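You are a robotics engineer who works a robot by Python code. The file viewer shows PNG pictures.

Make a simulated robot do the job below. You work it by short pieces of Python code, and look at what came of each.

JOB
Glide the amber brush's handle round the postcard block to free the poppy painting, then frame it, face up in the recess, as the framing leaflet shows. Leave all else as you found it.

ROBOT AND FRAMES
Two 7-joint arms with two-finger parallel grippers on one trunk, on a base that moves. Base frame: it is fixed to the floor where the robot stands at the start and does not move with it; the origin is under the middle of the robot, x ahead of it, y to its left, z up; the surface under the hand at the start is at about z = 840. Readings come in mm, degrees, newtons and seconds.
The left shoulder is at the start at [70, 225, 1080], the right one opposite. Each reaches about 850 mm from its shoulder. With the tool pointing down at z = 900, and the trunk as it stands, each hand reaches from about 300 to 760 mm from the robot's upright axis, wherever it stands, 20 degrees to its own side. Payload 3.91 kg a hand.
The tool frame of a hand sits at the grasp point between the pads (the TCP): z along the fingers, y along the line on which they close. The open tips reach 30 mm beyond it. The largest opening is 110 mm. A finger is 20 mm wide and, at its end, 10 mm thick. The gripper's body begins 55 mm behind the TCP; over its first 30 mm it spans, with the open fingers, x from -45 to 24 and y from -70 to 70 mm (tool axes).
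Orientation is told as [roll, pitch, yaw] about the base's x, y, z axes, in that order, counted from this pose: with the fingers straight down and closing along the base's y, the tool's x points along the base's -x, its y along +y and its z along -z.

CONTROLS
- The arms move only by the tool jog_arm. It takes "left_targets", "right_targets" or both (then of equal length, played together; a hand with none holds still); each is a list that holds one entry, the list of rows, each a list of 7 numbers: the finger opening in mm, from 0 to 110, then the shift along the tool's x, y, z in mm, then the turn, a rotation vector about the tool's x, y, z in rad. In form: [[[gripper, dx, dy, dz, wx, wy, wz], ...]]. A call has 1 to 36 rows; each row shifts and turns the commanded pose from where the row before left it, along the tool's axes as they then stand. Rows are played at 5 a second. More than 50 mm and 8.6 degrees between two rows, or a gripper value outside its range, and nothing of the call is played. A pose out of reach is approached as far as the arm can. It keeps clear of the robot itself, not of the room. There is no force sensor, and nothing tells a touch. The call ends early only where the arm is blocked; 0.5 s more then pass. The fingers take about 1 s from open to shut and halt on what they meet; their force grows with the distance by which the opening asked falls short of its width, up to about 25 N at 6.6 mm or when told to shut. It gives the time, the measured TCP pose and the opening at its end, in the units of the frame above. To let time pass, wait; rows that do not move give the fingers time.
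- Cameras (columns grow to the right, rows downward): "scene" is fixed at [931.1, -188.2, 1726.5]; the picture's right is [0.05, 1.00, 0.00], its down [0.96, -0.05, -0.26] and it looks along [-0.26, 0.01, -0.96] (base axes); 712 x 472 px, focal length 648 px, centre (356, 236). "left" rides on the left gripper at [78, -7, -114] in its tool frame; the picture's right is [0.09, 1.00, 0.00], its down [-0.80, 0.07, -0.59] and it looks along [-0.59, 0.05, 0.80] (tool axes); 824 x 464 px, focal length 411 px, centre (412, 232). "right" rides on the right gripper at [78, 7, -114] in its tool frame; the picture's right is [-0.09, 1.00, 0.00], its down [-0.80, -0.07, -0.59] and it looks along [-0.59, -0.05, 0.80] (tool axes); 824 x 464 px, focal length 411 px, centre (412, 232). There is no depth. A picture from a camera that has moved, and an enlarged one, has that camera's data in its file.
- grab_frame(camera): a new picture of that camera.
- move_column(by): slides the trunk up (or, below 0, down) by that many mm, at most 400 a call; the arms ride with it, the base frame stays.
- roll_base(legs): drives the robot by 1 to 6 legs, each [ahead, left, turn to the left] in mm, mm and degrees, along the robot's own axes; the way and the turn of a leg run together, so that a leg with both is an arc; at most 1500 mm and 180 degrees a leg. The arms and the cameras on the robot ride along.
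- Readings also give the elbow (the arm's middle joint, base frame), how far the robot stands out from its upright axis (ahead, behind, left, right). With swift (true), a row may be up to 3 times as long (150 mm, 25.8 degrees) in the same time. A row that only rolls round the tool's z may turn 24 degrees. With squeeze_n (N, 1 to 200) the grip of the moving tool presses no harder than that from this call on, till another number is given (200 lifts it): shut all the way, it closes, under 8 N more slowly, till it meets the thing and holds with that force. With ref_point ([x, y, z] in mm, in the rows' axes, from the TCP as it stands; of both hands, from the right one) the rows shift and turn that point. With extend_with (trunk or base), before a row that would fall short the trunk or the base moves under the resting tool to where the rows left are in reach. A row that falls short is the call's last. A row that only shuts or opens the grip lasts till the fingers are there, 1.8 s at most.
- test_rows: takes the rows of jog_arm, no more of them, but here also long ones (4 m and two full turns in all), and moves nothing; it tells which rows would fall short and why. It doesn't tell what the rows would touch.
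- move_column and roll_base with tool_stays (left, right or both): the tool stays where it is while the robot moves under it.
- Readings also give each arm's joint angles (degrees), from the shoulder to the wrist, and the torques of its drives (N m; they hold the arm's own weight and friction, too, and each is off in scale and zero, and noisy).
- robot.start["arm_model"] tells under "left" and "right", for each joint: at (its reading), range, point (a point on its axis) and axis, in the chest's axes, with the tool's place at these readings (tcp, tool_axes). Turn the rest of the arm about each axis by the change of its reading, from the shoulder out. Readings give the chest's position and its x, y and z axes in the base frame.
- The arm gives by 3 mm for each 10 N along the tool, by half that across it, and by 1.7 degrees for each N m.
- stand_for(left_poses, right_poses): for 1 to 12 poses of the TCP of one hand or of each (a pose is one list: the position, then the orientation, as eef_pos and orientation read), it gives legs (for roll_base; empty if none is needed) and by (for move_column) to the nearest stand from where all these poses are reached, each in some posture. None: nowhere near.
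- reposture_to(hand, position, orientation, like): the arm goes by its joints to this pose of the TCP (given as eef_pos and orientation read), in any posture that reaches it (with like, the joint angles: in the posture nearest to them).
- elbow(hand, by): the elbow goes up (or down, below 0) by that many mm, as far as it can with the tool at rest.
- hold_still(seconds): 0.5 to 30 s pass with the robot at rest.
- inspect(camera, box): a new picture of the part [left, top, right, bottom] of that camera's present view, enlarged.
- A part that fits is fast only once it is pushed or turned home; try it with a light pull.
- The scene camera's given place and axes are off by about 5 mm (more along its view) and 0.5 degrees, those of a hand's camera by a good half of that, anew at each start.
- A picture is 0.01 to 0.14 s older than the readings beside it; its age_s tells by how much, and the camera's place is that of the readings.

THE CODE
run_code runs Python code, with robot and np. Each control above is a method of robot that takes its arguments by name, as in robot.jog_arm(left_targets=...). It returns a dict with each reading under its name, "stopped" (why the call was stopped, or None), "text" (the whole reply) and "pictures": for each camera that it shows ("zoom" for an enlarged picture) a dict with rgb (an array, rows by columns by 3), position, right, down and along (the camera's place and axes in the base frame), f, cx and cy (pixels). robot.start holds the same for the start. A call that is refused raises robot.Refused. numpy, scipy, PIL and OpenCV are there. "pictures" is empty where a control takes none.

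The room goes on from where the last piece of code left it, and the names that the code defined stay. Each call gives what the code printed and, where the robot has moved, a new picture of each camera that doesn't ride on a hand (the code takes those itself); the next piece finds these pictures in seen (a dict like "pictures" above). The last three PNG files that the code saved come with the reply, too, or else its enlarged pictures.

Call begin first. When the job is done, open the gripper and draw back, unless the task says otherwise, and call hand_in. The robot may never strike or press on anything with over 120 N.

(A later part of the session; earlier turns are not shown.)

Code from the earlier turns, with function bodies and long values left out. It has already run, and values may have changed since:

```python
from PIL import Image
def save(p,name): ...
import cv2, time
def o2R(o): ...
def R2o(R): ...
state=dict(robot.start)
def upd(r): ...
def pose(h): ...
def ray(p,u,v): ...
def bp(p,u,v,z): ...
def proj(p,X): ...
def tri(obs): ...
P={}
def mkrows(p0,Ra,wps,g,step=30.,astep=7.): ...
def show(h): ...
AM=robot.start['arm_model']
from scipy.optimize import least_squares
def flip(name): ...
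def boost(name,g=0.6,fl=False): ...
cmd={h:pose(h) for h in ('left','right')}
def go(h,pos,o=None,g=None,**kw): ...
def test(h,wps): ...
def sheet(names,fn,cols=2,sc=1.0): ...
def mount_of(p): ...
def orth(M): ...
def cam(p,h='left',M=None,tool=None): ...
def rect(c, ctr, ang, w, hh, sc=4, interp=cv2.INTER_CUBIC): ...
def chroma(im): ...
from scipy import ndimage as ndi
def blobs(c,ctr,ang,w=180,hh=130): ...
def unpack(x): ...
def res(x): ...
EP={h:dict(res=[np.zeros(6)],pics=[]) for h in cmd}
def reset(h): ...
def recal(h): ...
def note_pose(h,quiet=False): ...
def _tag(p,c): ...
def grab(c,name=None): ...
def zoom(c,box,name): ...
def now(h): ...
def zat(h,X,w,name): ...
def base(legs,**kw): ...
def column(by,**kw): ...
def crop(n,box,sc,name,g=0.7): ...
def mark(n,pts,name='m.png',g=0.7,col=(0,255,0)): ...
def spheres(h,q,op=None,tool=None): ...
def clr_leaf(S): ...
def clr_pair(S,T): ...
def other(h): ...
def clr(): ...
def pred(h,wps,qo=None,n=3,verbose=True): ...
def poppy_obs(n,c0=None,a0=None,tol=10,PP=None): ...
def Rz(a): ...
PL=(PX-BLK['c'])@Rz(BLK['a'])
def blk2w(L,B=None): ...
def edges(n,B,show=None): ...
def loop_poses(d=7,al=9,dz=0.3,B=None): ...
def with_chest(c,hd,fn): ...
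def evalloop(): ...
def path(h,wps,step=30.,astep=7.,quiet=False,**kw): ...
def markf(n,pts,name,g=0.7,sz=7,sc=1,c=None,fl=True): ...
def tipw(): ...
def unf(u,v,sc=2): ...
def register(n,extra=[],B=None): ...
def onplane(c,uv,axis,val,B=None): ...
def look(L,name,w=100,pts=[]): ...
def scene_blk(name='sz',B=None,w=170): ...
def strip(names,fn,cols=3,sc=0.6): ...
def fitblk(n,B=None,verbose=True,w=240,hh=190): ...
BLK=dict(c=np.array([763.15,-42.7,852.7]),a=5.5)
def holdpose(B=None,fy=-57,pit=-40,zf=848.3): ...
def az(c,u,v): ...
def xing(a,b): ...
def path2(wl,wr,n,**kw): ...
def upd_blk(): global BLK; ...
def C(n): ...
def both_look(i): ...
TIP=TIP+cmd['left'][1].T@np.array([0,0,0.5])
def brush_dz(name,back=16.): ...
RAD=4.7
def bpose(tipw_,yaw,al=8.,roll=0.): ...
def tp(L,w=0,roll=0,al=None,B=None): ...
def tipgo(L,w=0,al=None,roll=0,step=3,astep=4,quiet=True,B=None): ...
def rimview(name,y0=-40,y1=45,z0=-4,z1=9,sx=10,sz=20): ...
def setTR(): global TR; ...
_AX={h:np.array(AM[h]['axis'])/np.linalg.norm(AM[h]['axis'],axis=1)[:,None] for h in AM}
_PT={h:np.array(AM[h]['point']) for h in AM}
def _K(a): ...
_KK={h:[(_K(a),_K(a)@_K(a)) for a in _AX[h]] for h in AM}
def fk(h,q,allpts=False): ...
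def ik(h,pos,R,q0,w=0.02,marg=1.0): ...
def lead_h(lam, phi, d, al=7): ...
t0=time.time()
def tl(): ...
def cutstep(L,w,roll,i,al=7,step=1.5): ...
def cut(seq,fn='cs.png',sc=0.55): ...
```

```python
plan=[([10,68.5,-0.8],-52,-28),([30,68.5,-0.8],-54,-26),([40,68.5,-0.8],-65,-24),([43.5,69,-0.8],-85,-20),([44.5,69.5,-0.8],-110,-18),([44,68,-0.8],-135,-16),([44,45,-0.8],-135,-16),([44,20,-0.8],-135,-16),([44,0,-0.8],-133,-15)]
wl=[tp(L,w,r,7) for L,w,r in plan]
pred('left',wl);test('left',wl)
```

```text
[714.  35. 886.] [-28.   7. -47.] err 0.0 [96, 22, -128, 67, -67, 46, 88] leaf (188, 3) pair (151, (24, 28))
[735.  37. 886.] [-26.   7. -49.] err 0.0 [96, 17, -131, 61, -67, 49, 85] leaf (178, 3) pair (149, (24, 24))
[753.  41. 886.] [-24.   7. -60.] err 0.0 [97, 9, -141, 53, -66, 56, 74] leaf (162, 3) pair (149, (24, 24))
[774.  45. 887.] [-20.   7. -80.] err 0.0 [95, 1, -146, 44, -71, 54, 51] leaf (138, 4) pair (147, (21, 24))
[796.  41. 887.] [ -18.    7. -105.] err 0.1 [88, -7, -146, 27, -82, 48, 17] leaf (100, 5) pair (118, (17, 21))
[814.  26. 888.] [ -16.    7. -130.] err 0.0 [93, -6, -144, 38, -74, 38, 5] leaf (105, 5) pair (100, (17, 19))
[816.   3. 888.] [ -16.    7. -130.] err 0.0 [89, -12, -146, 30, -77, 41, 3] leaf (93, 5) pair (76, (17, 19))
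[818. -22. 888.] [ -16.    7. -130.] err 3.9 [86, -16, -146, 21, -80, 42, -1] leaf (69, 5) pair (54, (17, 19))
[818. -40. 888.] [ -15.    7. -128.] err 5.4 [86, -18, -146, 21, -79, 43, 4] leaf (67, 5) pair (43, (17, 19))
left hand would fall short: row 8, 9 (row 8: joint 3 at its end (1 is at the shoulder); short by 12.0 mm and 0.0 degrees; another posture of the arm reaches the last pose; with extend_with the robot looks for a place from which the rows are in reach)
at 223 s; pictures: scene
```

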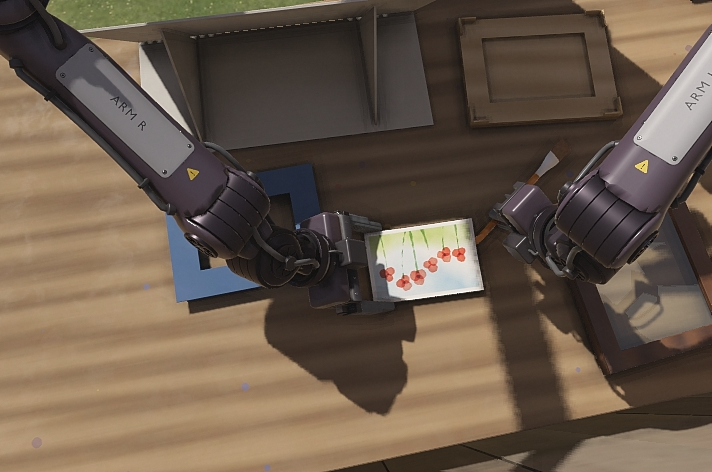

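```python
d=np.array([-35,-4,0.])
pred('right',[(cmd['right'][0]+d,cmd['right'][1])])
path2((cmd['left'][0]+d,cmd['left'][1]),(cmd['right'][0]+d,cmd['right'][1]),16);clr()
BLK['c']=BLK['c']+d
zat('scene',BLK['c'],200,'sz')
def far_edges(n,B):
    im,ok,X=rect(C(n),B['c'],B['a'],170,120,sc=6);f=np.log(im[...,2].astype(float)+10);o=[]
    for y0 in(-35,-10,15,40,60):
        i0=int((y0+85)*6);pr=f[625:695,i0-20:i0+20].mean(1);g=-ndi.gaussian_filter1d(pr,1.5,order=1);o.append(round((625+g.argmax()+.5)/6-60,2))
    o2=[]
    for x0 in(-20,10,35):
        i0=int((x0+60)*6);pr=f[i0-20:i0+20,925:995].mean(0);g=-ndi.gaussian_filter1d(pr,1.5,order=1);o2.append(round((925+g.argmax()+.5)/6-85,2))
    return o,o2
print(far_edges('sz',BLK));fitblk('sz')
```

```text
[ 709. -163.  871.] [  0. -40.  95.] err 0.0 [93, 32, -127, 90, -21, 25, 61] leaf (64, 10) pair (158, (25, 24))
left [655.4, 28.8, 885.7] [-28.0, 7.0, -47.2] err [-1.4 -0.1  0. ] [-0.  -0.  -0.1] open 7.3 J [97, 34, -122, 87, -66, 35, 97]
right [708.5, -161.0, 870.4] [-0.1, -39.8, 95.6] err [-1.   1.6 -0.9] [-0.2 -0.1  0. ] open 99.9 J [93, 32, -126, 91, -21, 24, 60]
clear: leaf L (196, 24) R (63, 10) pair (153, (24, 25))
([np.float64(50.25), np.float64(50.25), np.float64(50.25), np.float64(50.25), np.float64(50.08)], [np.float64(75.75), np.float64(74.92), np.float64(74.92)])
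sz n 4 [701.52 -85.11 852.7 ] a 5.19 scale 1.0038
at 227 s; pictures: scene, sz.png
```

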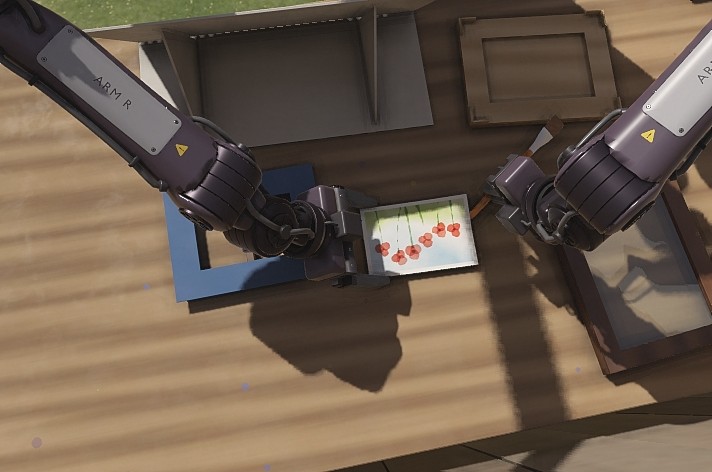

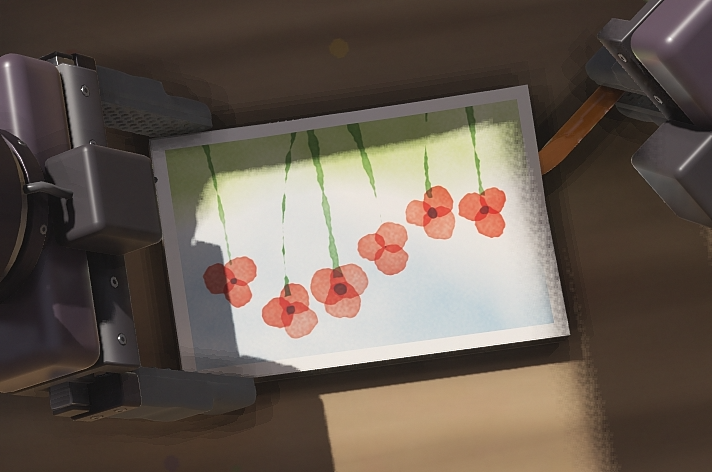

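```python
plan=[([2,68.5,-0.8],-52,-28),([16,68.5,-0.8],-52,-28),([30,68.5,-0.8],-54,-27,7.5),([39,68.5,-0.8],-62,-26,8.5)]
cut(plan)
plan2=[([43,69,-0.8],-82,-24,8.5),([44.3,69.5,-0.8],-108,-22,8.5),([44,68,-0.8],-135,-20,8),([44,55,-0.8],-135,-20,7),([44,30,-0.8],-135,-18,7),([44,5,-0.8],-133,-16,7)]
wl=[tp(L,w,r,a) for L,w,r,a in plan2]
pred('left',wl);test('left',wl)
```

```text
left [714.7, 35.1, 887.1] [-25.8, 8.6, -57.0] err [-1.3 -1.  -0.3] [ 0.2 -0.1  0. ] open 7.3 J [98, 18, -131, 66, -70, 46, 80]
clear: leaf L (181, 3) R (63, 10) pair (149, (24, 24))
[737.  40. 888.] [-24.   9. -77.] err 0.0 [99, 4, -145, 56, -68, 54, 60] leaf (156, 4) pair (145, (21, 24))
[761.  36. 888.] [ -22.    9. -103.] err 0.0 [95, -4, -146, 47, -76, 48, 31] leaf (129, 4) pair (121, (17, 21))
[780.  21. 888.] [ -20.    8. -130.] err 0.0 [98, -6, -146, 51, -71, 39, 14] leaf (128, 4) pair (94, (17, 19))
[781.   8. 887.] [ -20.    7. -130.] err 0.0 [96, -8, -146, 47, -73, 41, 13] leaf (122, 4) pair (84, (17, 19))
[783. -16. 887.] [ -18.    7. -130.] err 0.0 [96, -10, -144, 47, -72, 40, 15] leaf (118, 4) pair (69, (17, 19))
[783. -39. 888.] [ -16.    7. -128.] err 0.0 [96, -11, -142, 46, -72, 39, 18] leaf (114, 4) pair (53, (22, 24))
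every row is in reach
at 236 s; pictures: scene, cs.png
```

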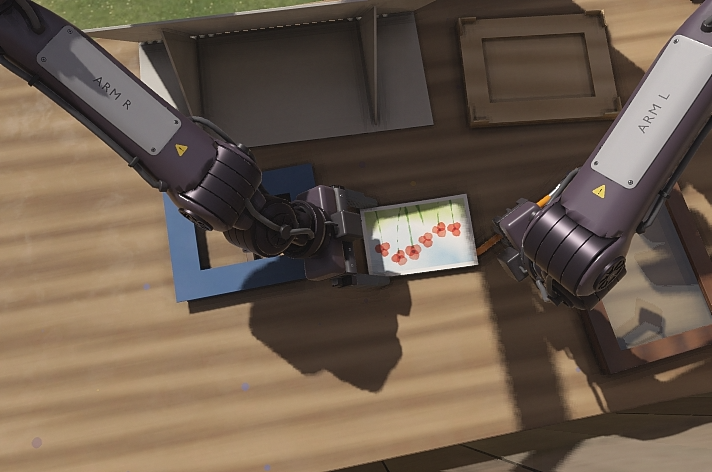

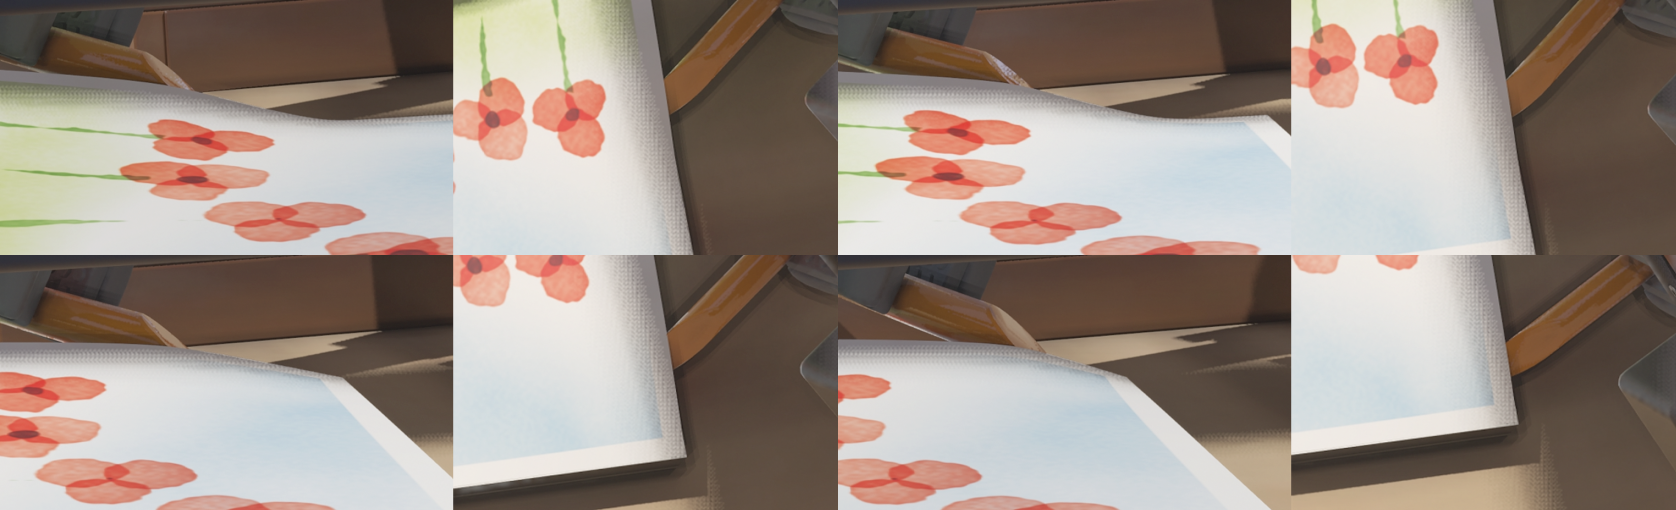

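```python
cut([([43,69,-0.8],-82,-24,8.5),([44.3,69.5,-0.8],-108,-22,8.5),([44,68,-0.8],-135,-20,8),([44,57,-0.8],-135,-20,7)])
```

```text
left [779.6, 9.4, 886.6] [-19.9, 7.2, -129.9] err [-1.7 -0.8 -0.5] [ 0.1 -0.2  0.2] open 7.3 J [98, -7, -146, 53, -70, 40, 16]
clear: leaf L (131, 4) R (63, 10) pair (89, (17, 19))
at 246 s; pictures: scene, cs.png
```

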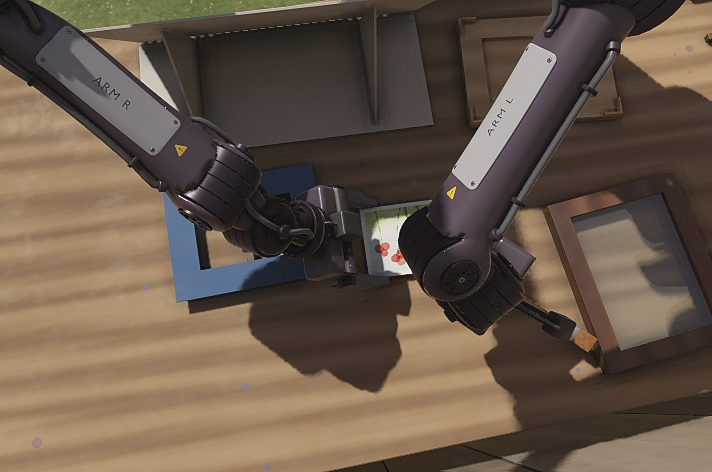

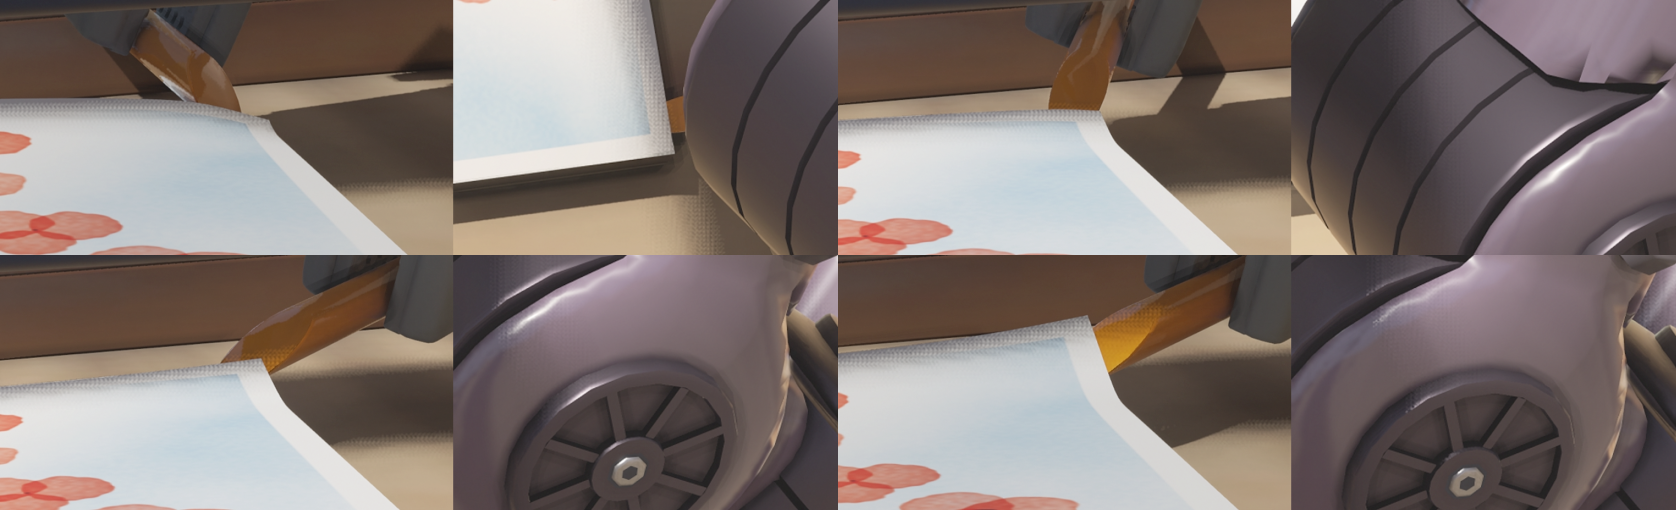

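```python
plan=[([44,40,-0.8],-135,-19,7),([44,22,-0.8],-135,-18,7),([44,6,-0.8],-133,-16,7),([44,-6,-0.8],-131,-15,7)]
wl=[tp(L,w,r,a) for L,w,r,a in plan]
pred('left',wl);r=test('left',wl)
if 'every row' in r['text']: cut(plan)
```

```text
[782.  -7. 887.] [ -19.    7. -130.] err 0.0 [96, -9, -146, 48, -72, 40, 14] leaf (120, 4) pair (76, (17, 19))
[784. -24. 887.] [ -18.    7. -130.] err 0.0 [96, -11, -145, 46, -72, 41, 15] leaf (115, 4) pair (64, (17, 19))
[783. -38. 888.] [ -16.    7. -128.] err 0.0 [96, -10, -142, 47, -71, 39, 19] leaf (115, 4) pair (55, (22, 24))
[782. -49. 888.] [ -15.    7. -126.] err 0.0 [96, -11, -141, 47, -71, 38, 21] leaf (115, 4) pair (49, (22, 24))
every row is in reach
left [779.3, -50.0, 887.6] [-15.2, 7.3, -126.0] err [-3.1 -1.3 -0.2] [ 0.4 -0.   0.1] open 7.3 J [97, -10, -141, 50, -70, 38, 23]
clear: leaf L (120, 4) R (63, 10) pair (47, (22, 24))
at 256 s; pictures: scene, cs.png
```

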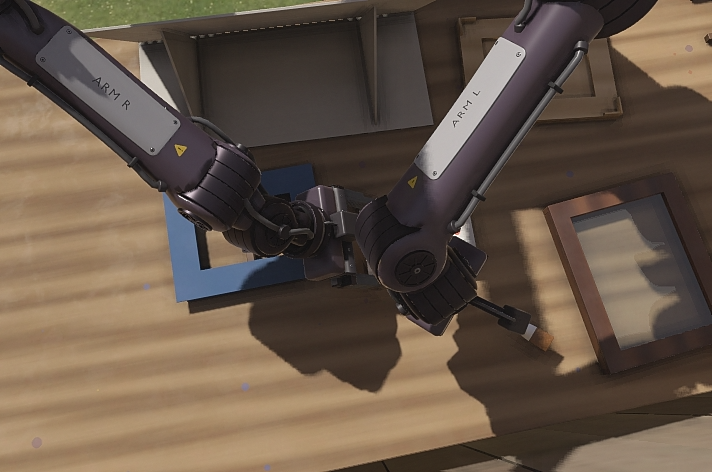

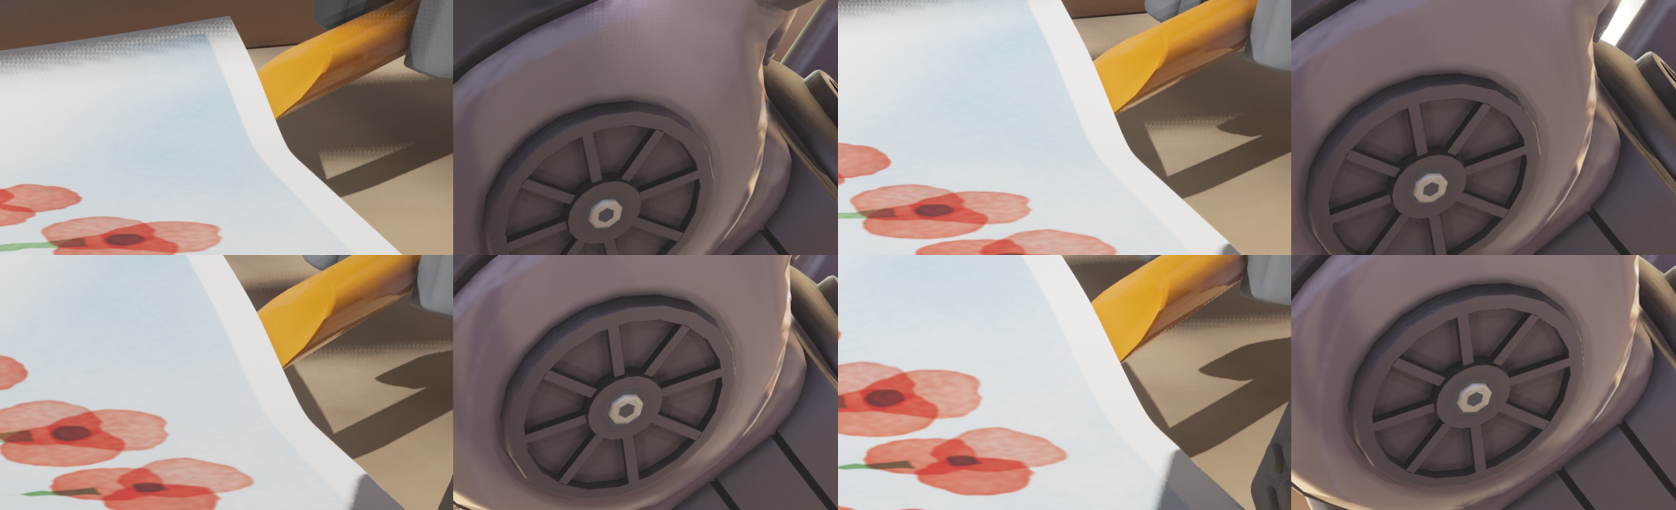

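```python
t,R=cmd['left']
path('left',[(t+R[:,0]*18,R)],step=2)
t,R=cmd['left']
path('left',[(t+[0,25,40],R),([720,90,960],o2R([0,5,-100])),([680,200,990],o2R([0,5,-50]))]);clr()
zoom('right',[240,110,590,310],'m5');boost('m5',0.75,True)
zat('scene',BLK['c'],200,'sz')
```

```text
left [790.3, -36.1, 890.0] [-15.1, 7.1, -126.0] err [-2.7 -1.9  0. ] [0.1 0.  0.1] open 7.3 J [97, -10, -143, 47, -70, 39, 21]
left [680.0, 198.0, 990.1] [0.0, 5.3, -49.9] err [ 0.  -2.   0.1] [0.2 0.2 0.1] open 7.3 J [122, 54, -130, 103, -79, 14, 83]
clear: leaf L (219, 0) R (63, 10) pair (318, (24, 25))
at 262 s; pictures: scene, m5.png, sz.png
```

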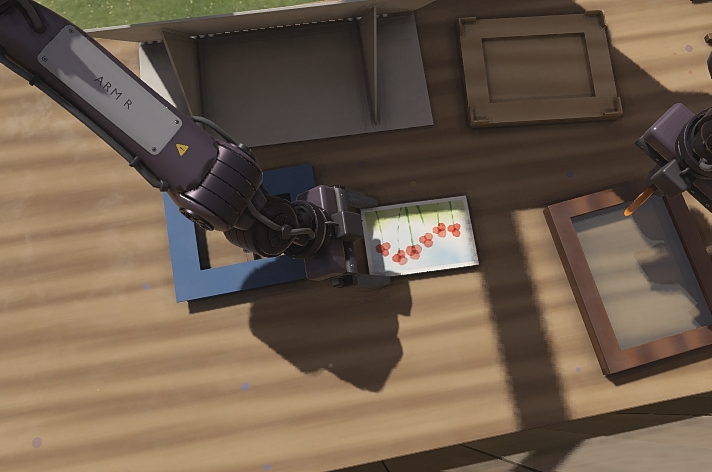

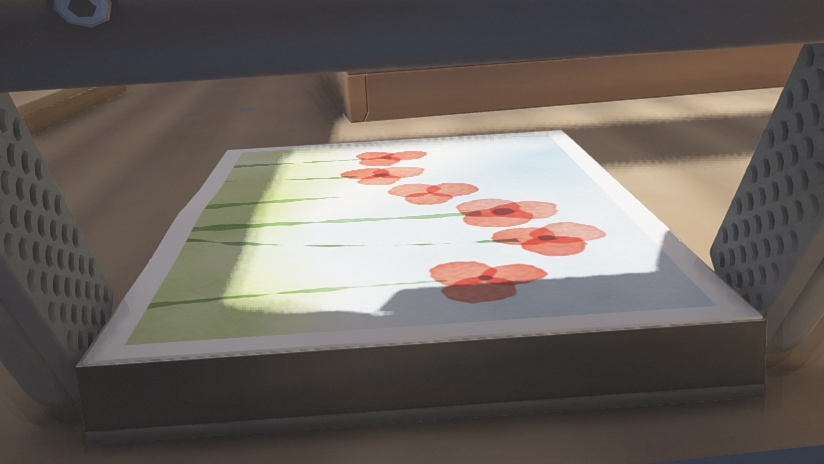

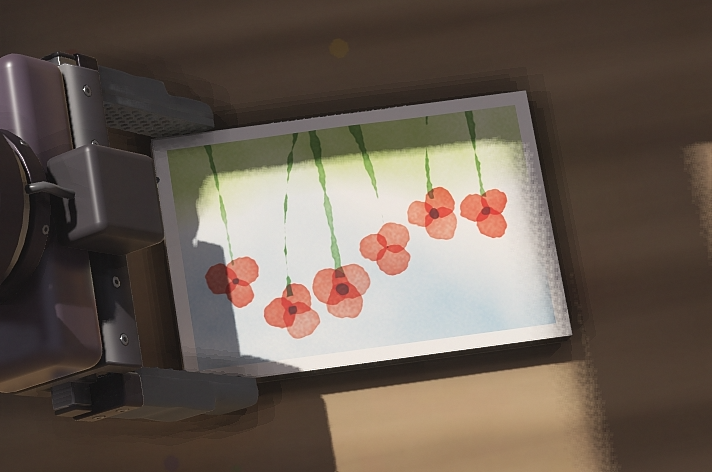

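```python
upd_blk();setTR()
zat('right',blk2w([-46,5,1]),110,'k0')
Image.fromarray(rimview('k0')).save('t.png')
t,R=cmd['right']
go('right',t,g=110)
path('right',[(t-R[:,2]*25,R)],step=8)
Rb=o2R([0,0,BLK['a']+90]);g=blk2w([0,-48,0])
path('right',[([g[0],g[1]-25,920],o2R([0,-20,95])),([g[0],g[1],905],Rb)]);clr()
grab('right','e4');B=fitblk('e4');print(BLK)
```

```text
sz n 4 [701.69 -84.47 852.7 ] a 5.12 scale 1.0010
block moved [-0.18  0.6   0.  ] 0.13
tip local [ 34.2 241.3 102.4]
right [709.2, -160.6, 870.3] [-0.1, -39.8, 95.6] err [-0.3  2.  -1. ] [-0.2 -0.1  0. ] open 110.1 J [93, 32, -126, 91, -22, 24, 60]
right [709.9, -175.7, 891.5] [-0.1, -39.8, 95.6] err [-1.1  2.9  1.1] [-0.2 -0.1  0. ] open 110.1 J [96, 36, -126, 93, -23, 26, 60]
right [704.2, -129.3, 904.3] [-0.2, 0.0, 95.1] err [-1.7  3.  -0.7] [ 0.  -0.2  0. ] open 110.1 J [108, 2, -128, 86, -53, 20, 80]
clear: leaf L (219, 0) R (122, 16) pair (182, (21, 19))
e4 n 4 [702.99 -86.84 852.7 ] a 4.85 scale 1.0035
{'c': array([701.69265208, -84.46848589, 852.7       ]), 'a': np.float64(5.059034833059046)}
at 266 s; pictures: scene, k0.png, t.png, e4.png
```

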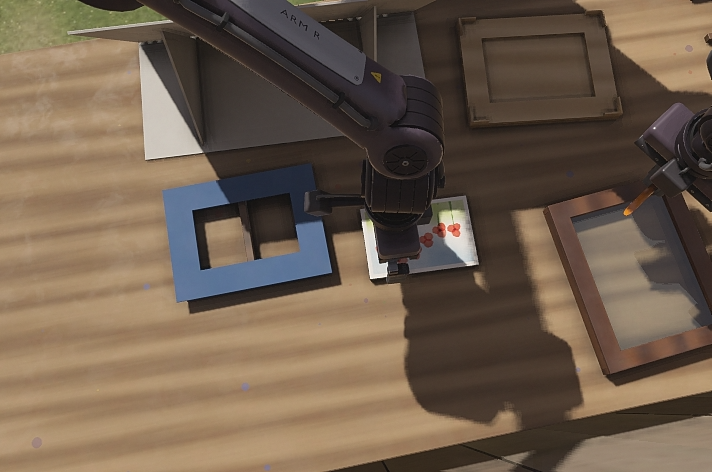

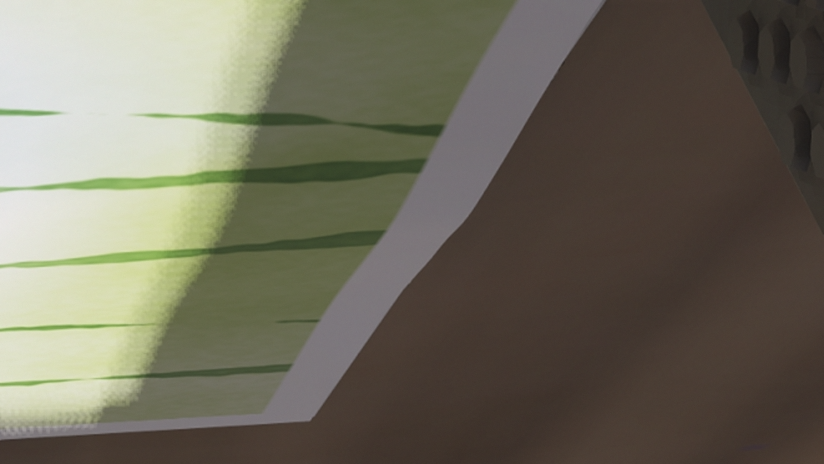

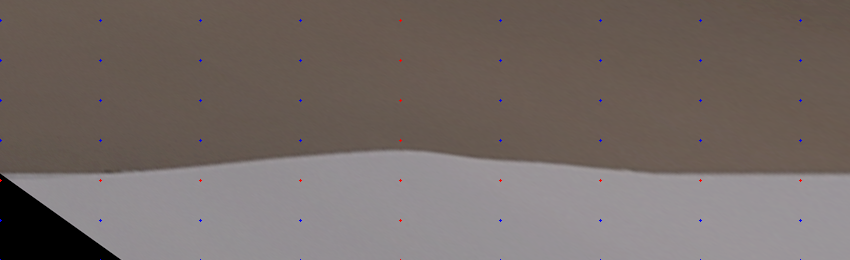

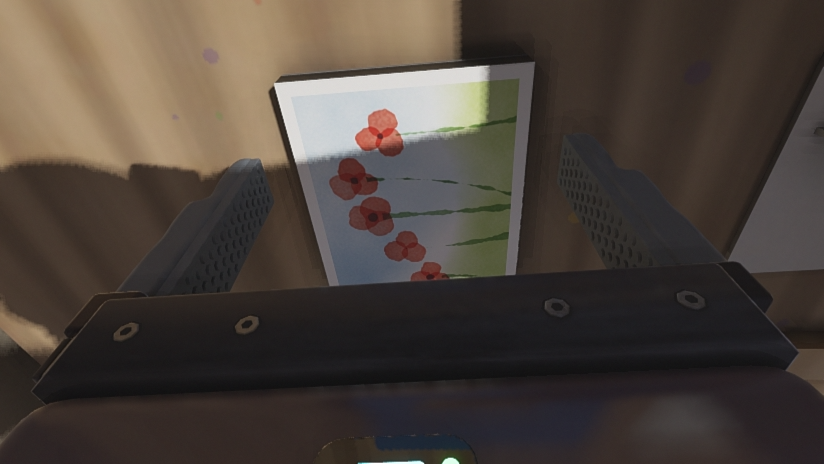

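```python
cmd['right']=(cmd['right'][0]+[-1.2,2.3,-0.1],cmd['right'][1]);EP['right']=dict(res=[np.zeros(6)],pics=[])
g=blk2w([0,-48,0]);g[2]=873
wps=[]
for i in range(1,37):
    Bn=dict(c=BLK['c']+np.array([13,-3,0])*i/36,a=BLK['a']+5*i);p=blk2w([0,-48,0],Bn);p[2]=873;wps.append((p,o2R([0,0,Bn['a']+90])))
pred('right',wps[5::6],n=1);r=test('right',[(g,Rb)]+wps[5::6])
if 'every row' in r['text']:
    path('right',[(g,Rb,110,8)])
    go('right',g,g=0,squeeze_n=12);r=upd(robot.hold_still(seconds=0.5));print(r['right_opening'])
    path('right',wps,astep=3);clr()
    grab('right','e5')
```

```text
[ 731. -124.  873.] [  0.   0. 125.] err 0.0 [106, -6, -138, 76, -43, 26, 51] leaf (121, 4) pair (183, (19, 21))
[ 750. -106.  873.] [  0.   0. 155.] err 0.0 [107, -13, -146, 70, -35, 33, 27] leaf (122, 4) pair (170, (19, 21))
[756. -82. 873.] [   0.    0. -175.] err 0.0 [105, -17, -146, 64, -36, 36, -3] leaf (114, 4) pair (150, (19, 21))
[750. -59. 873.] [   0.    0. -145.] err 0.0 [104, -20, -146, 62, -36, 37, -31] leaf (112, 4) pair (127, (19, 21))
[733. -43. 873.] [   0.    0. -115.] err 0.0 [105, -22, -145, 64, -36, 37, -58] leaf (115, 11) pair (106, (19, 21))
[710. -40. 873.] [  0.   0. -85.] err 0.0 [108, -22, -144, 69, -34, 34, -84] leaf (109, 12) pair (80, (26, 24))
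every row is in reach
right [705.2, -133.6, 872.0] [-0.1, 0.0, 95.1] err [-0.7 -1.3 -1. ] [ 0.  -0.1  0. ] open 110.1 J [101, 2, -127, 82, -54, 15, 76]
right [706.2, -131.1, 872.9] [-0.1, 0.2, 95.2] err [ 0.3  1.2 -0.1] [-0.2 -0.1  0.1] open 99.8 J [101, 2, -127, 82, -55, 16, 76]
99.8
right [711.7, -38.9, 873.2] [0.0, 0.1, -85.1] err [1.2 0.8 0.2] [ 0.1  0.  -0.2] open 99.8 J [96, -13, -123, 64, -61, 20, -105]
clear: leaf L (219, 0) R (88, 4) pair (80, (24, 26))
at 285 s; pictures: scene, e5.png
```

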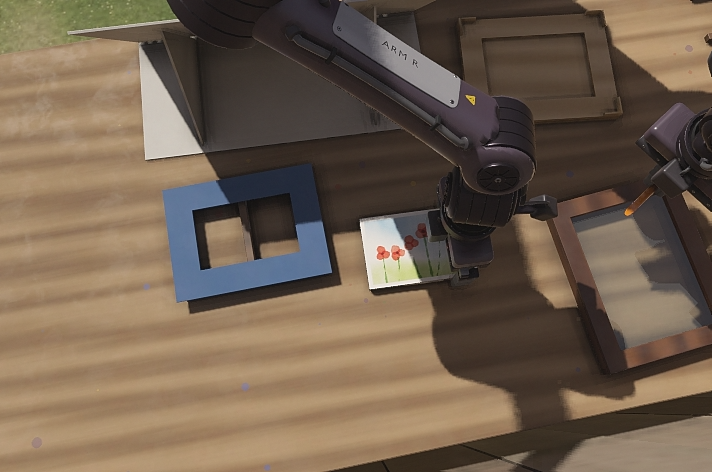

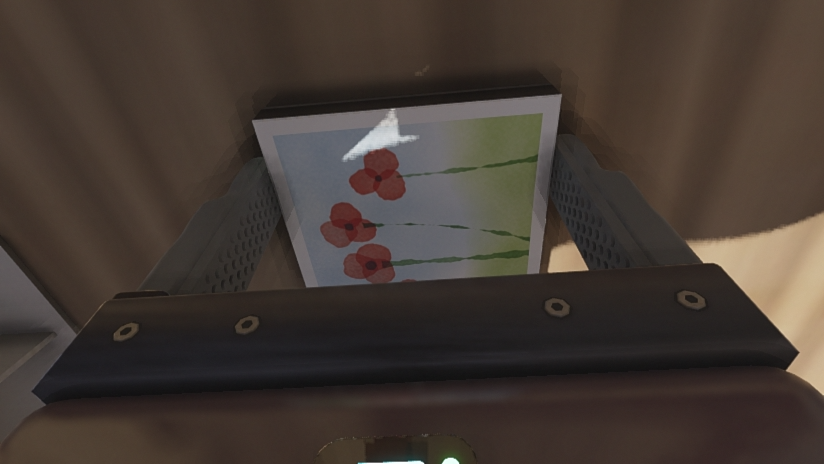

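```python
t,R=cmd['right']
go('right',t,g=110)
path('right',[(t+[0,0,35],R,110,10)])
path('right',[([715,-80,950],o2R([0,0,-170])),([715,-120,950],o2R([0,0,120])),([720,-150,930],o2R([0,-20,95]))]);clr()
PL[:6]*=-1;PL[:,2]=0
BLK=dict(c=BLK['c']+[13,-3,0],a=5.)
upd_blk()
print(far_edges('sz',BLK))
zoom('right',[220,0,600,214],'e6');fitblk('e6')
```

```text
right [710.7, -39.0, 872.6] [0.4, 0.0, -85.1] err [ 0.2  0.7 -0.4] [ 0.  -0.4 -0.2] open 110.0 J [96, -13, -123, 64, -60, 19, -104]
right [710.4, -39.5, 908.5] [0.4, 0.0, -85.1] err [-0.1  0.2  0.5] [ 0.  -0.4 -0.2] open 110.0 J [101, -12, -120, 67, -63, 21, -104]
right [721.3, -150.5, 929.7] [-0.2, -19.8, 95.1] err [ 1.3 -0.5 -0.3] [-0.2 -0.2  0. ] open 110.0 J [92, 26, -104, 89, -60, 12, 60]
clear: leaf L (219, 0) R (77, 5) pair (264, (21, 22))
sz n 3 [715.38 -86.25 852.7 ] a 5.68 scale 0.9958
block moved [0.69 1.22 0.  ] 0.62
tip local [ 23.1 244.1 102.4]
([np.float64(49.75), np.float64(51.75), np.float64(49.92), np.float64(50.25), np.float64(50.42)], [np.float64(74.75), np.float64(74.58), np.float64(74.42)])
e6 n 4 [714.33 -85.4  852.7 ] a 4.29 scale 1.0189
at 294 s; pictures: scene, sz.png, e6.png
```

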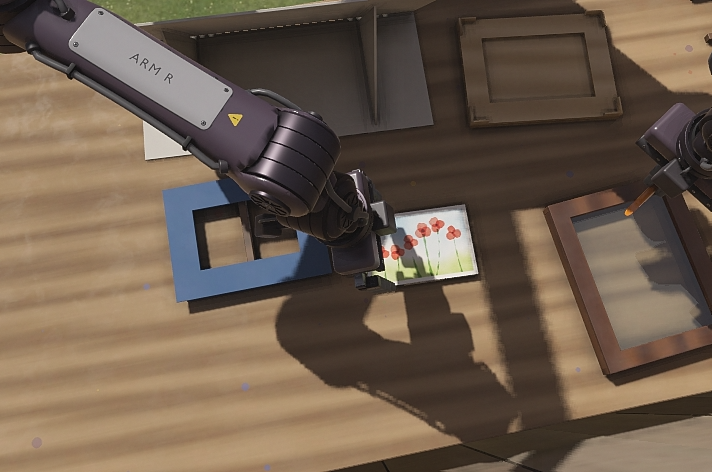

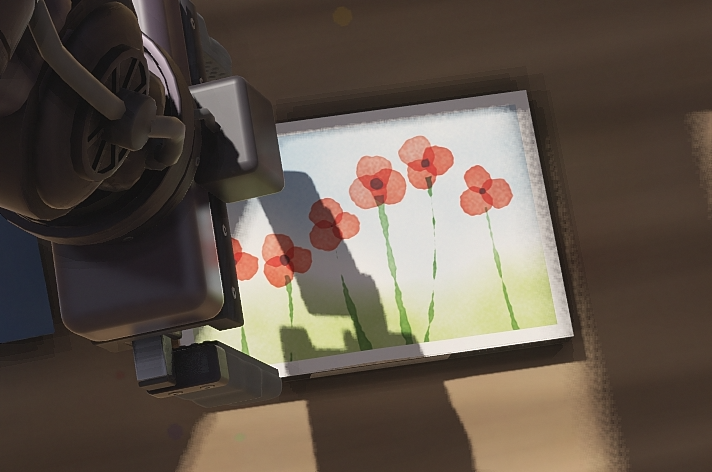

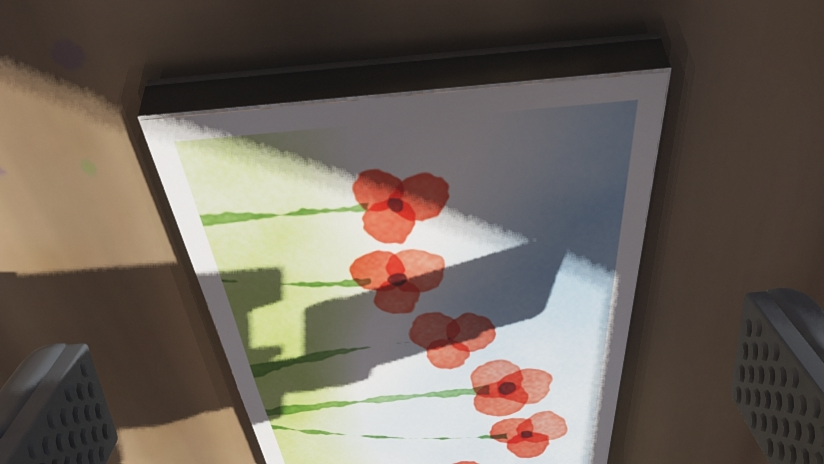

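```python
def fit_pts(obs,z=852.7):
    Q=np.array([bp(C(n),u,v,z)[:2] for n,u,v,L in obs])@[1,1j];l=np.array([L[:2] for *_,L in obs],float)@[1,1j]
    k=((Q-Q.mean())*(l-l.mean()).conj()).sum()/(abs(l-l.mean())**2).sum();t=Q.mean()-k/abs(k)*l.mean()
    print('fit',np.round([t.real,t.imag],2),'a %.2f scale %.4f'%(np.degrees(np.angle(k)),abs(k)),'res',np.round(abs(Q-(k/abs(k)*l+t)),2))
    return dict(c=np.array([t.real,t.imag,z]),a=np.degrees(np.angle(k)))
BLK=fit_pts([('e6',139,116.5,[50,-75]),('e6',671,69,[-50,-75]),('sz',527,90.5,[-50,75]),('sz',572,336.5,[50,75])])
hp,hR=holdpose()
qr=pred('right',[(hp+[0,-25,28],hR),(hp,hR,100)])
plan=[([53,0,20],-180,0,6),([53,0,0],-180,0,6),([42,0,-0.8],-180,0,6),([42,0,-0.8],-180,35,6),([42,62,-0.8],-180,35,7),([43,69,-0.8],-150,33,7),([38,68.5,-0.8],-128,28,7),([-38,68.5,-0.8],-120,26,8.5),([-43,69,-0.8],-95,24,8.5),([-44,68,-0.8],-45,20,8),([-44,0,-0.8],-45,18,7)]
wl=[([780,30,960],o2R([0,5,-150]))]+[tp(L,w,r,a) for L,w,r,a in plan]
pred('left',wl,qo=qr);test('left',wl)
```

```text
fit [714.43 -86.63] a 4.55 scale 0.9951 res [0.77 0.25 0.47 0.34]
[ 720. -188.  899.] [  0. -40.  95.] err 0.0 [82, 41, -102, 89, -43, 22, 48] leaf (37, 9) pair (289, (22, 21))
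[ 720. -163.  871.] [  0. -40.  95.] err 0.0 [78, 36, -103, 86, -41, 20, 48] leaf (25, 8) pair (320, (25, 24))
[780.  30. 960.] [   0.    5. -150.] err 0.0 [116, 20, -135, 86, -56, 22, 5] leaf (206, 2) pair (142, (25, 21))
[820. -78. 909.] [   0.    6. -175.] err 0.0 [106, -1, -139, 66, -48, 27, -13] leaf (161, 3) pair (30, (25, 24))
[820. -78. 889.] [   0.    6. -175.] err 0.0 [103, -1, -139, 64, -47, 26, -13] leaf (153, 4) pair (22, (25, 24))
[809. -79. 888.] [   0.    6. -175.] err 0.0 [104, 0, -139, 67, -47, 24, -12] leaf (155, 4) pair (17, (25, 24))
[808. -65. 883.] [  35.    6. -175.] err 0.0 [97, 27, -131, 78, -18, 24, -22] leaf (175, 3) pair (37, (25, 24))
[803.  -3. 884.] [  35.    7. -175.] err 0.0 [99, 35, -135, 81, -17, 26, -27] leaf (200, 2) pair (70, (32, 28))
[788.  27. 885.] [  33.    7. -145.] err 0.0 [101, 44, -132, 97, -21, 0, -5] leaf (198, 17) pair (119, (32, 28))
[766.  35. 886.] [  28.    7. -123.] err 0.0 [101, 43, -129, 104, -35, -16, 20] leaf (158, 17) pair (144, (32, 28))
[683.  30. 887.] [  26.    9. -115.] err 0.0 [102, 44, -129, 119, -45, -30, 38] leaf (94, 17) pair (150, (25, 25))
[656.  31. 888.] [ 24.   9. -90.] err 0.0 [99, 34, -123, 119, -67, -31, 81] leaf (49, 17) pair (147, (22, 25))
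[620.   5. 888.] [ 20.   8. -40.] err 0.0 [97, 17, -119, 108, -83, -9, 139] leaf (38, 17) pair (100, (21, 25))
[625. -62. 887.] [ 18.   7. -40.] err 0.0 [96, 7, -116, 100, -83, -5, 141] leaf (43, 17) pair (47, (21, 25))
every row is in reach
at 294 s; pictures: scene
```

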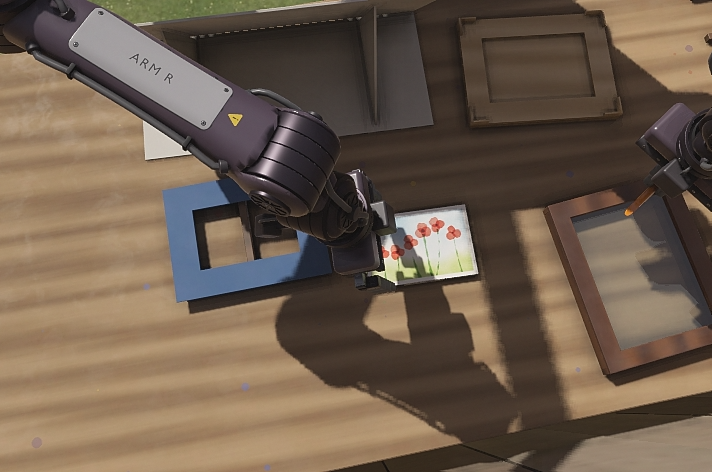

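```python
r=upd(robot.elbow(hand='right',by=80));note_pose('right');clr()
path('right',[(hp+[0,-25,30],hR)],step=15);clr()
if clr_leaf(spheres('right',state['right_joint angles']))[0]<75:
    r=upd(robot.elbow(hand='right',by=30));note_pose('right');clr()
path('right',[(hp-hR[:,2]*25,hR)],step=8);clr()
zoom('right',[240,90,590,290],'m1')
markf('m1',[blk2w([x,y,0]) for x in(-50,50) for y in(-75,75)],'m1.png')
```

```text
right [720.7, -150.5, 929.8] [-0.2, -19.8, 95.2] err [ 0.7 -0.5 -0.2] [-0.2 -0.2  0.1] open 110.0 J [110, 19, -131, 93, -35, 23, 75]
clear: leaf L (218, 0) R (137, 4) pair (265, (21, 22))
right [720.0, -187.1, 901.3] [-0.7, -40.0, 95.2] err [-0.5  0.6  0. ] [ 0.  -0.5  0.2] open 110.0 J [96, 37, -125, 92, -25, 27, 59]
clear: leaf L (220, 0) R (72, 10) pair (330, (0, 0))
right [720.4, -187.2, 901.1] [-0.3, -40.1, 94.8] err [-0.1  0.5 -0.2] [ 0.1 -0.2  0.1] open 110.0 J [103, 32, -137, 93, -13, 29, 67]
clear: leaf L (219, 0) R (86, 11) pair (330, (0, 0))
right [722.3, -177.8, 889.7] [-0.4, -39.9, 94.9] err [ 0.5  0.9 -0.7] [-0.1 -0.3  0.1] open 110.0 J [100, 32, -134, 92, -15, 28, 66]
clear: leaf L (219, 0) R (82, 10) pair (330, (24, 25))
at 299 s; pictures: scene, m1.png
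```

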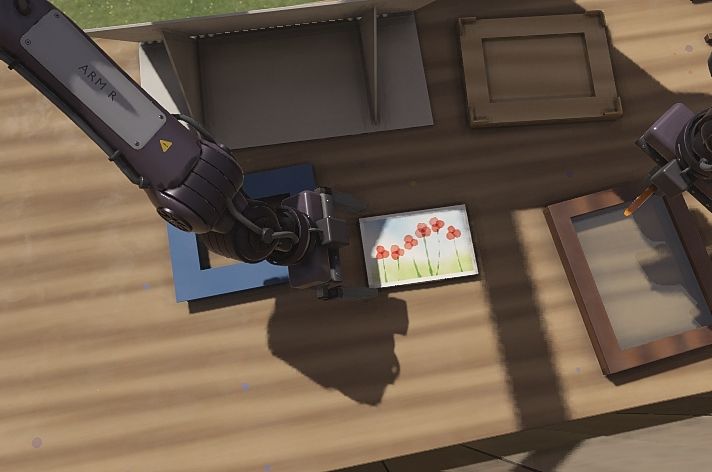

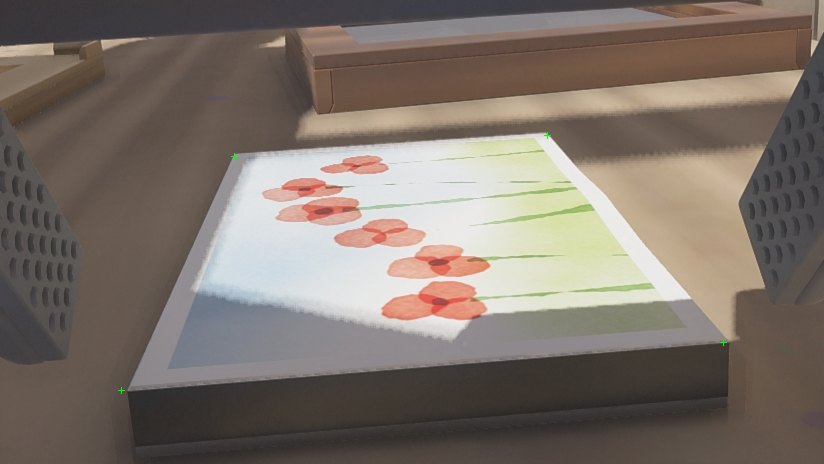

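```python
hp=hp+[0.9,0,0]
path('right',[(hp,hR)],step=5);clr()
go('right',hp,g=0,squeeze_n=14)
r=upd(robot.hold_still(seconds=0.5));print(r['right_opening'])
upd_blk();print(far_edges('sz',BLK))
zoom('right',[240,110,590,310],'m4');TR=register('m4')
markf('m4',[blk2w([x,y,0]) for x in(-50,50) for y in(-75,75)],'m4.png',c=cam(P['m4'],'right',tool=TR))
```

```text
right [721.8, -162.6, 870.4] [-0.5, -39.9, 94.9] err [ 0.4  0.1 -0.9] [-0.1 -0.4  0. ] open 110.0 J [92, 31, -126, 88, -20, 25, 61]
clear: leaf L (222, 0) R (67, 10) pair (320, (24, 25))
right [721.8, -162.9, 870.9] [-0.1, -39.9, 94.8] err [ 0.4 -0.2 -0.4] [-0.1 -0.1  0.2] open 99.7 J [92, 31, -126, 88, -20, 26, 61]
99.9
sz n 3 [715.48 -86.34 852.7 ] a 5.28 scale 1.0013
block moved [1.05 0.29 0.  ] 0.67
tip local [ 21.3 244.3 102.4]
([np.float64(50.25), np.float64(50.25), np.float64(50.25), np.float64(50.25), np.float64(50.25)], [np.float64(74.92), np.float64(74.92), np.float64(74.92)])
m4 4 [ 0.63  0.73 -0.1  -0.12 -0.04  0.03] [ 0.2 -0.3 -1.6 -0.1 -1.3  0.7  2.7 -0.5]
at 302 s; pictures: scene, sz.png, m4.png
```

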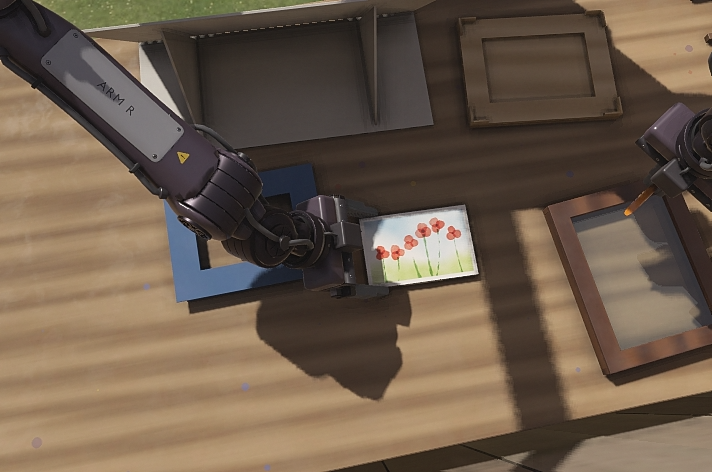

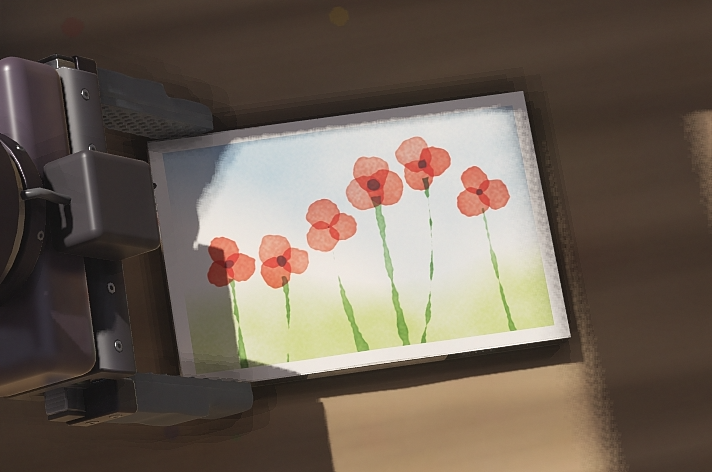

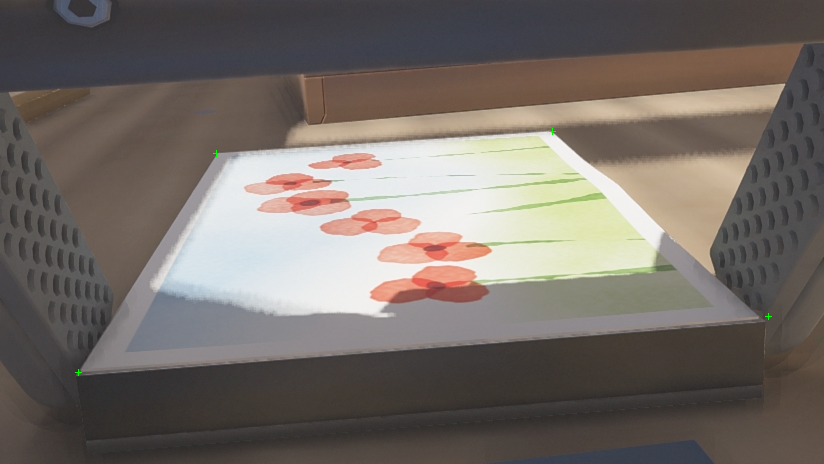

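```python
BLK['c']=blk2w([0.25,0,0])
TR=register('m4',[([-50,75,0],unf(217,153.5,1),.5),([50,75,0],unf(552,131.5,1),.5),([-50,-75,-0.6],unf(79,375,1),1),([50,-75,-0.6],unf(765,321,1),1)])
TRL=((TR[0]-BLK['c'])@Rz(BLK['a']),Rz(BLK['a']).T@TR[1])
AL=6.
path('left',[([770,60,960],o2R([0,5,-140])),tp([50,30,25],-177,0,6)]);clr()
tipgo([53,0,8],w=-177,step=6);clr()
tipgo([53,0,1],w=-177,step=2,quiet=False);clr()
c=look([50,0,1],'h0',100,[[50,0,-0.6]])
zat('scene',blk2w([45,0,0]),70,'sz2')
```

```text
m4 4 [ 1.07  0.03  0.16 -0.15 -0.11  0.12] [-0.  -0.3 -1.3 -0.1 -0.4  0.8  3.3 -0.5  0.4 -0.  -0.4 -0.  -0.7 -0.1
 -0.8  0.1]
left [814.5, -45.4, 914.1] [-0.1, 6.0, -171.5] err [-0.8 -1.1  0.6] [0.1 0.  0.3] open 7.3 J [102, 9, -127, 69, -58, 17, -18]
clear: leaf L (173, 3) R (67, 10) pair (58, (25, 24))
clear: leaf L (155, 4) R (67, 10) pair (28, (25, 24))
left [820.1, -74.7, 890.5] [-0.1, 6.0, -171.4] err [-0.9 -0.8  1. ] [0.1 0.  0.4] open 7.3 J [98, 3, -128, 62, -58, 18, -18]
clear: leaf L (153, 4) R (67, 10) pair (27, (25, 24))
at 310 s; pictures: scene, h0.png, sz2.png
```

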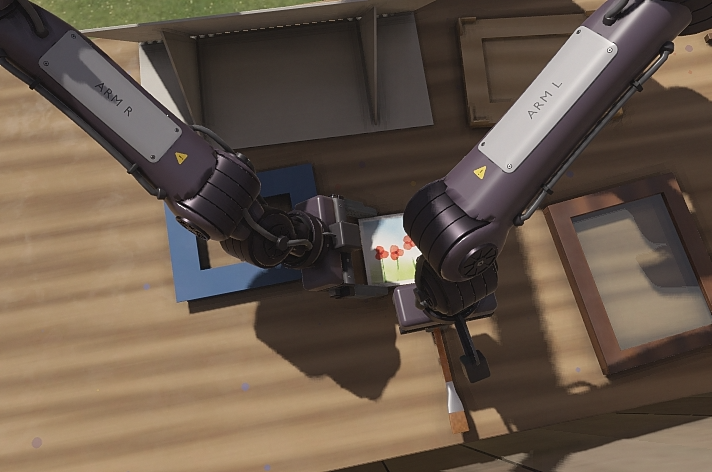

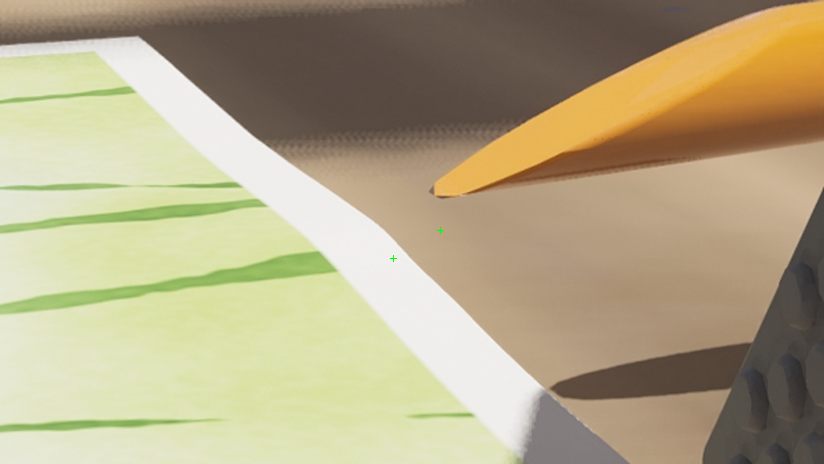

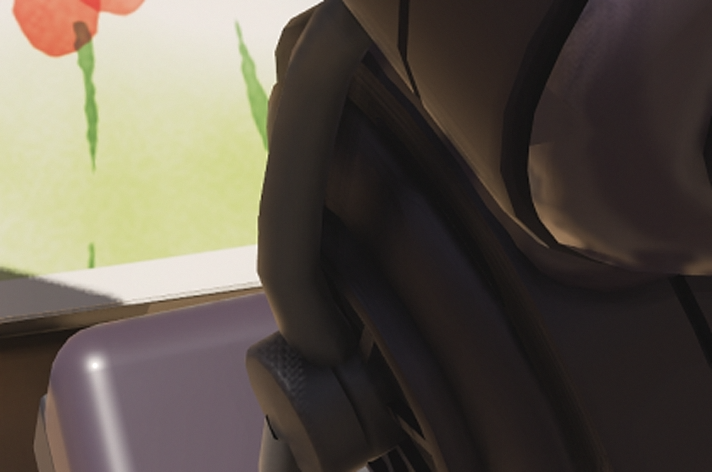

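```python
zoom('left',[330,110,490,290],'bz5')
a=np.hstack([P['bz4']['rgb'][:,290:550],P['bz5']['rgb'][:,290:550]]);a=(255*(a/255.)**0.6).astype(np.uint8)
Image.fromarray(cv2.resize(a,None,fx=2,fy=2,interpolation=cv2.INTER_CUBIC)).save('t.png')
grab('right','g5');flip('g5')
t,R=cmd['left'];c=cam(P['g5'],'right',tool=TR)
markf('g5',[t+R@(TIP+[s_,0,0]) for s_ in(0,20,40,135,196)]+[t+R@np.array([x,14,30]) for x in(-10,10)],'g5.png',c=c,sc=2)
print(TIP)
```

```text
[-5.64896663e+01 -2.65162287e-04  3.00694632e+01]
at 310 s; pictures: bz5.png, t.png, g5.png
```

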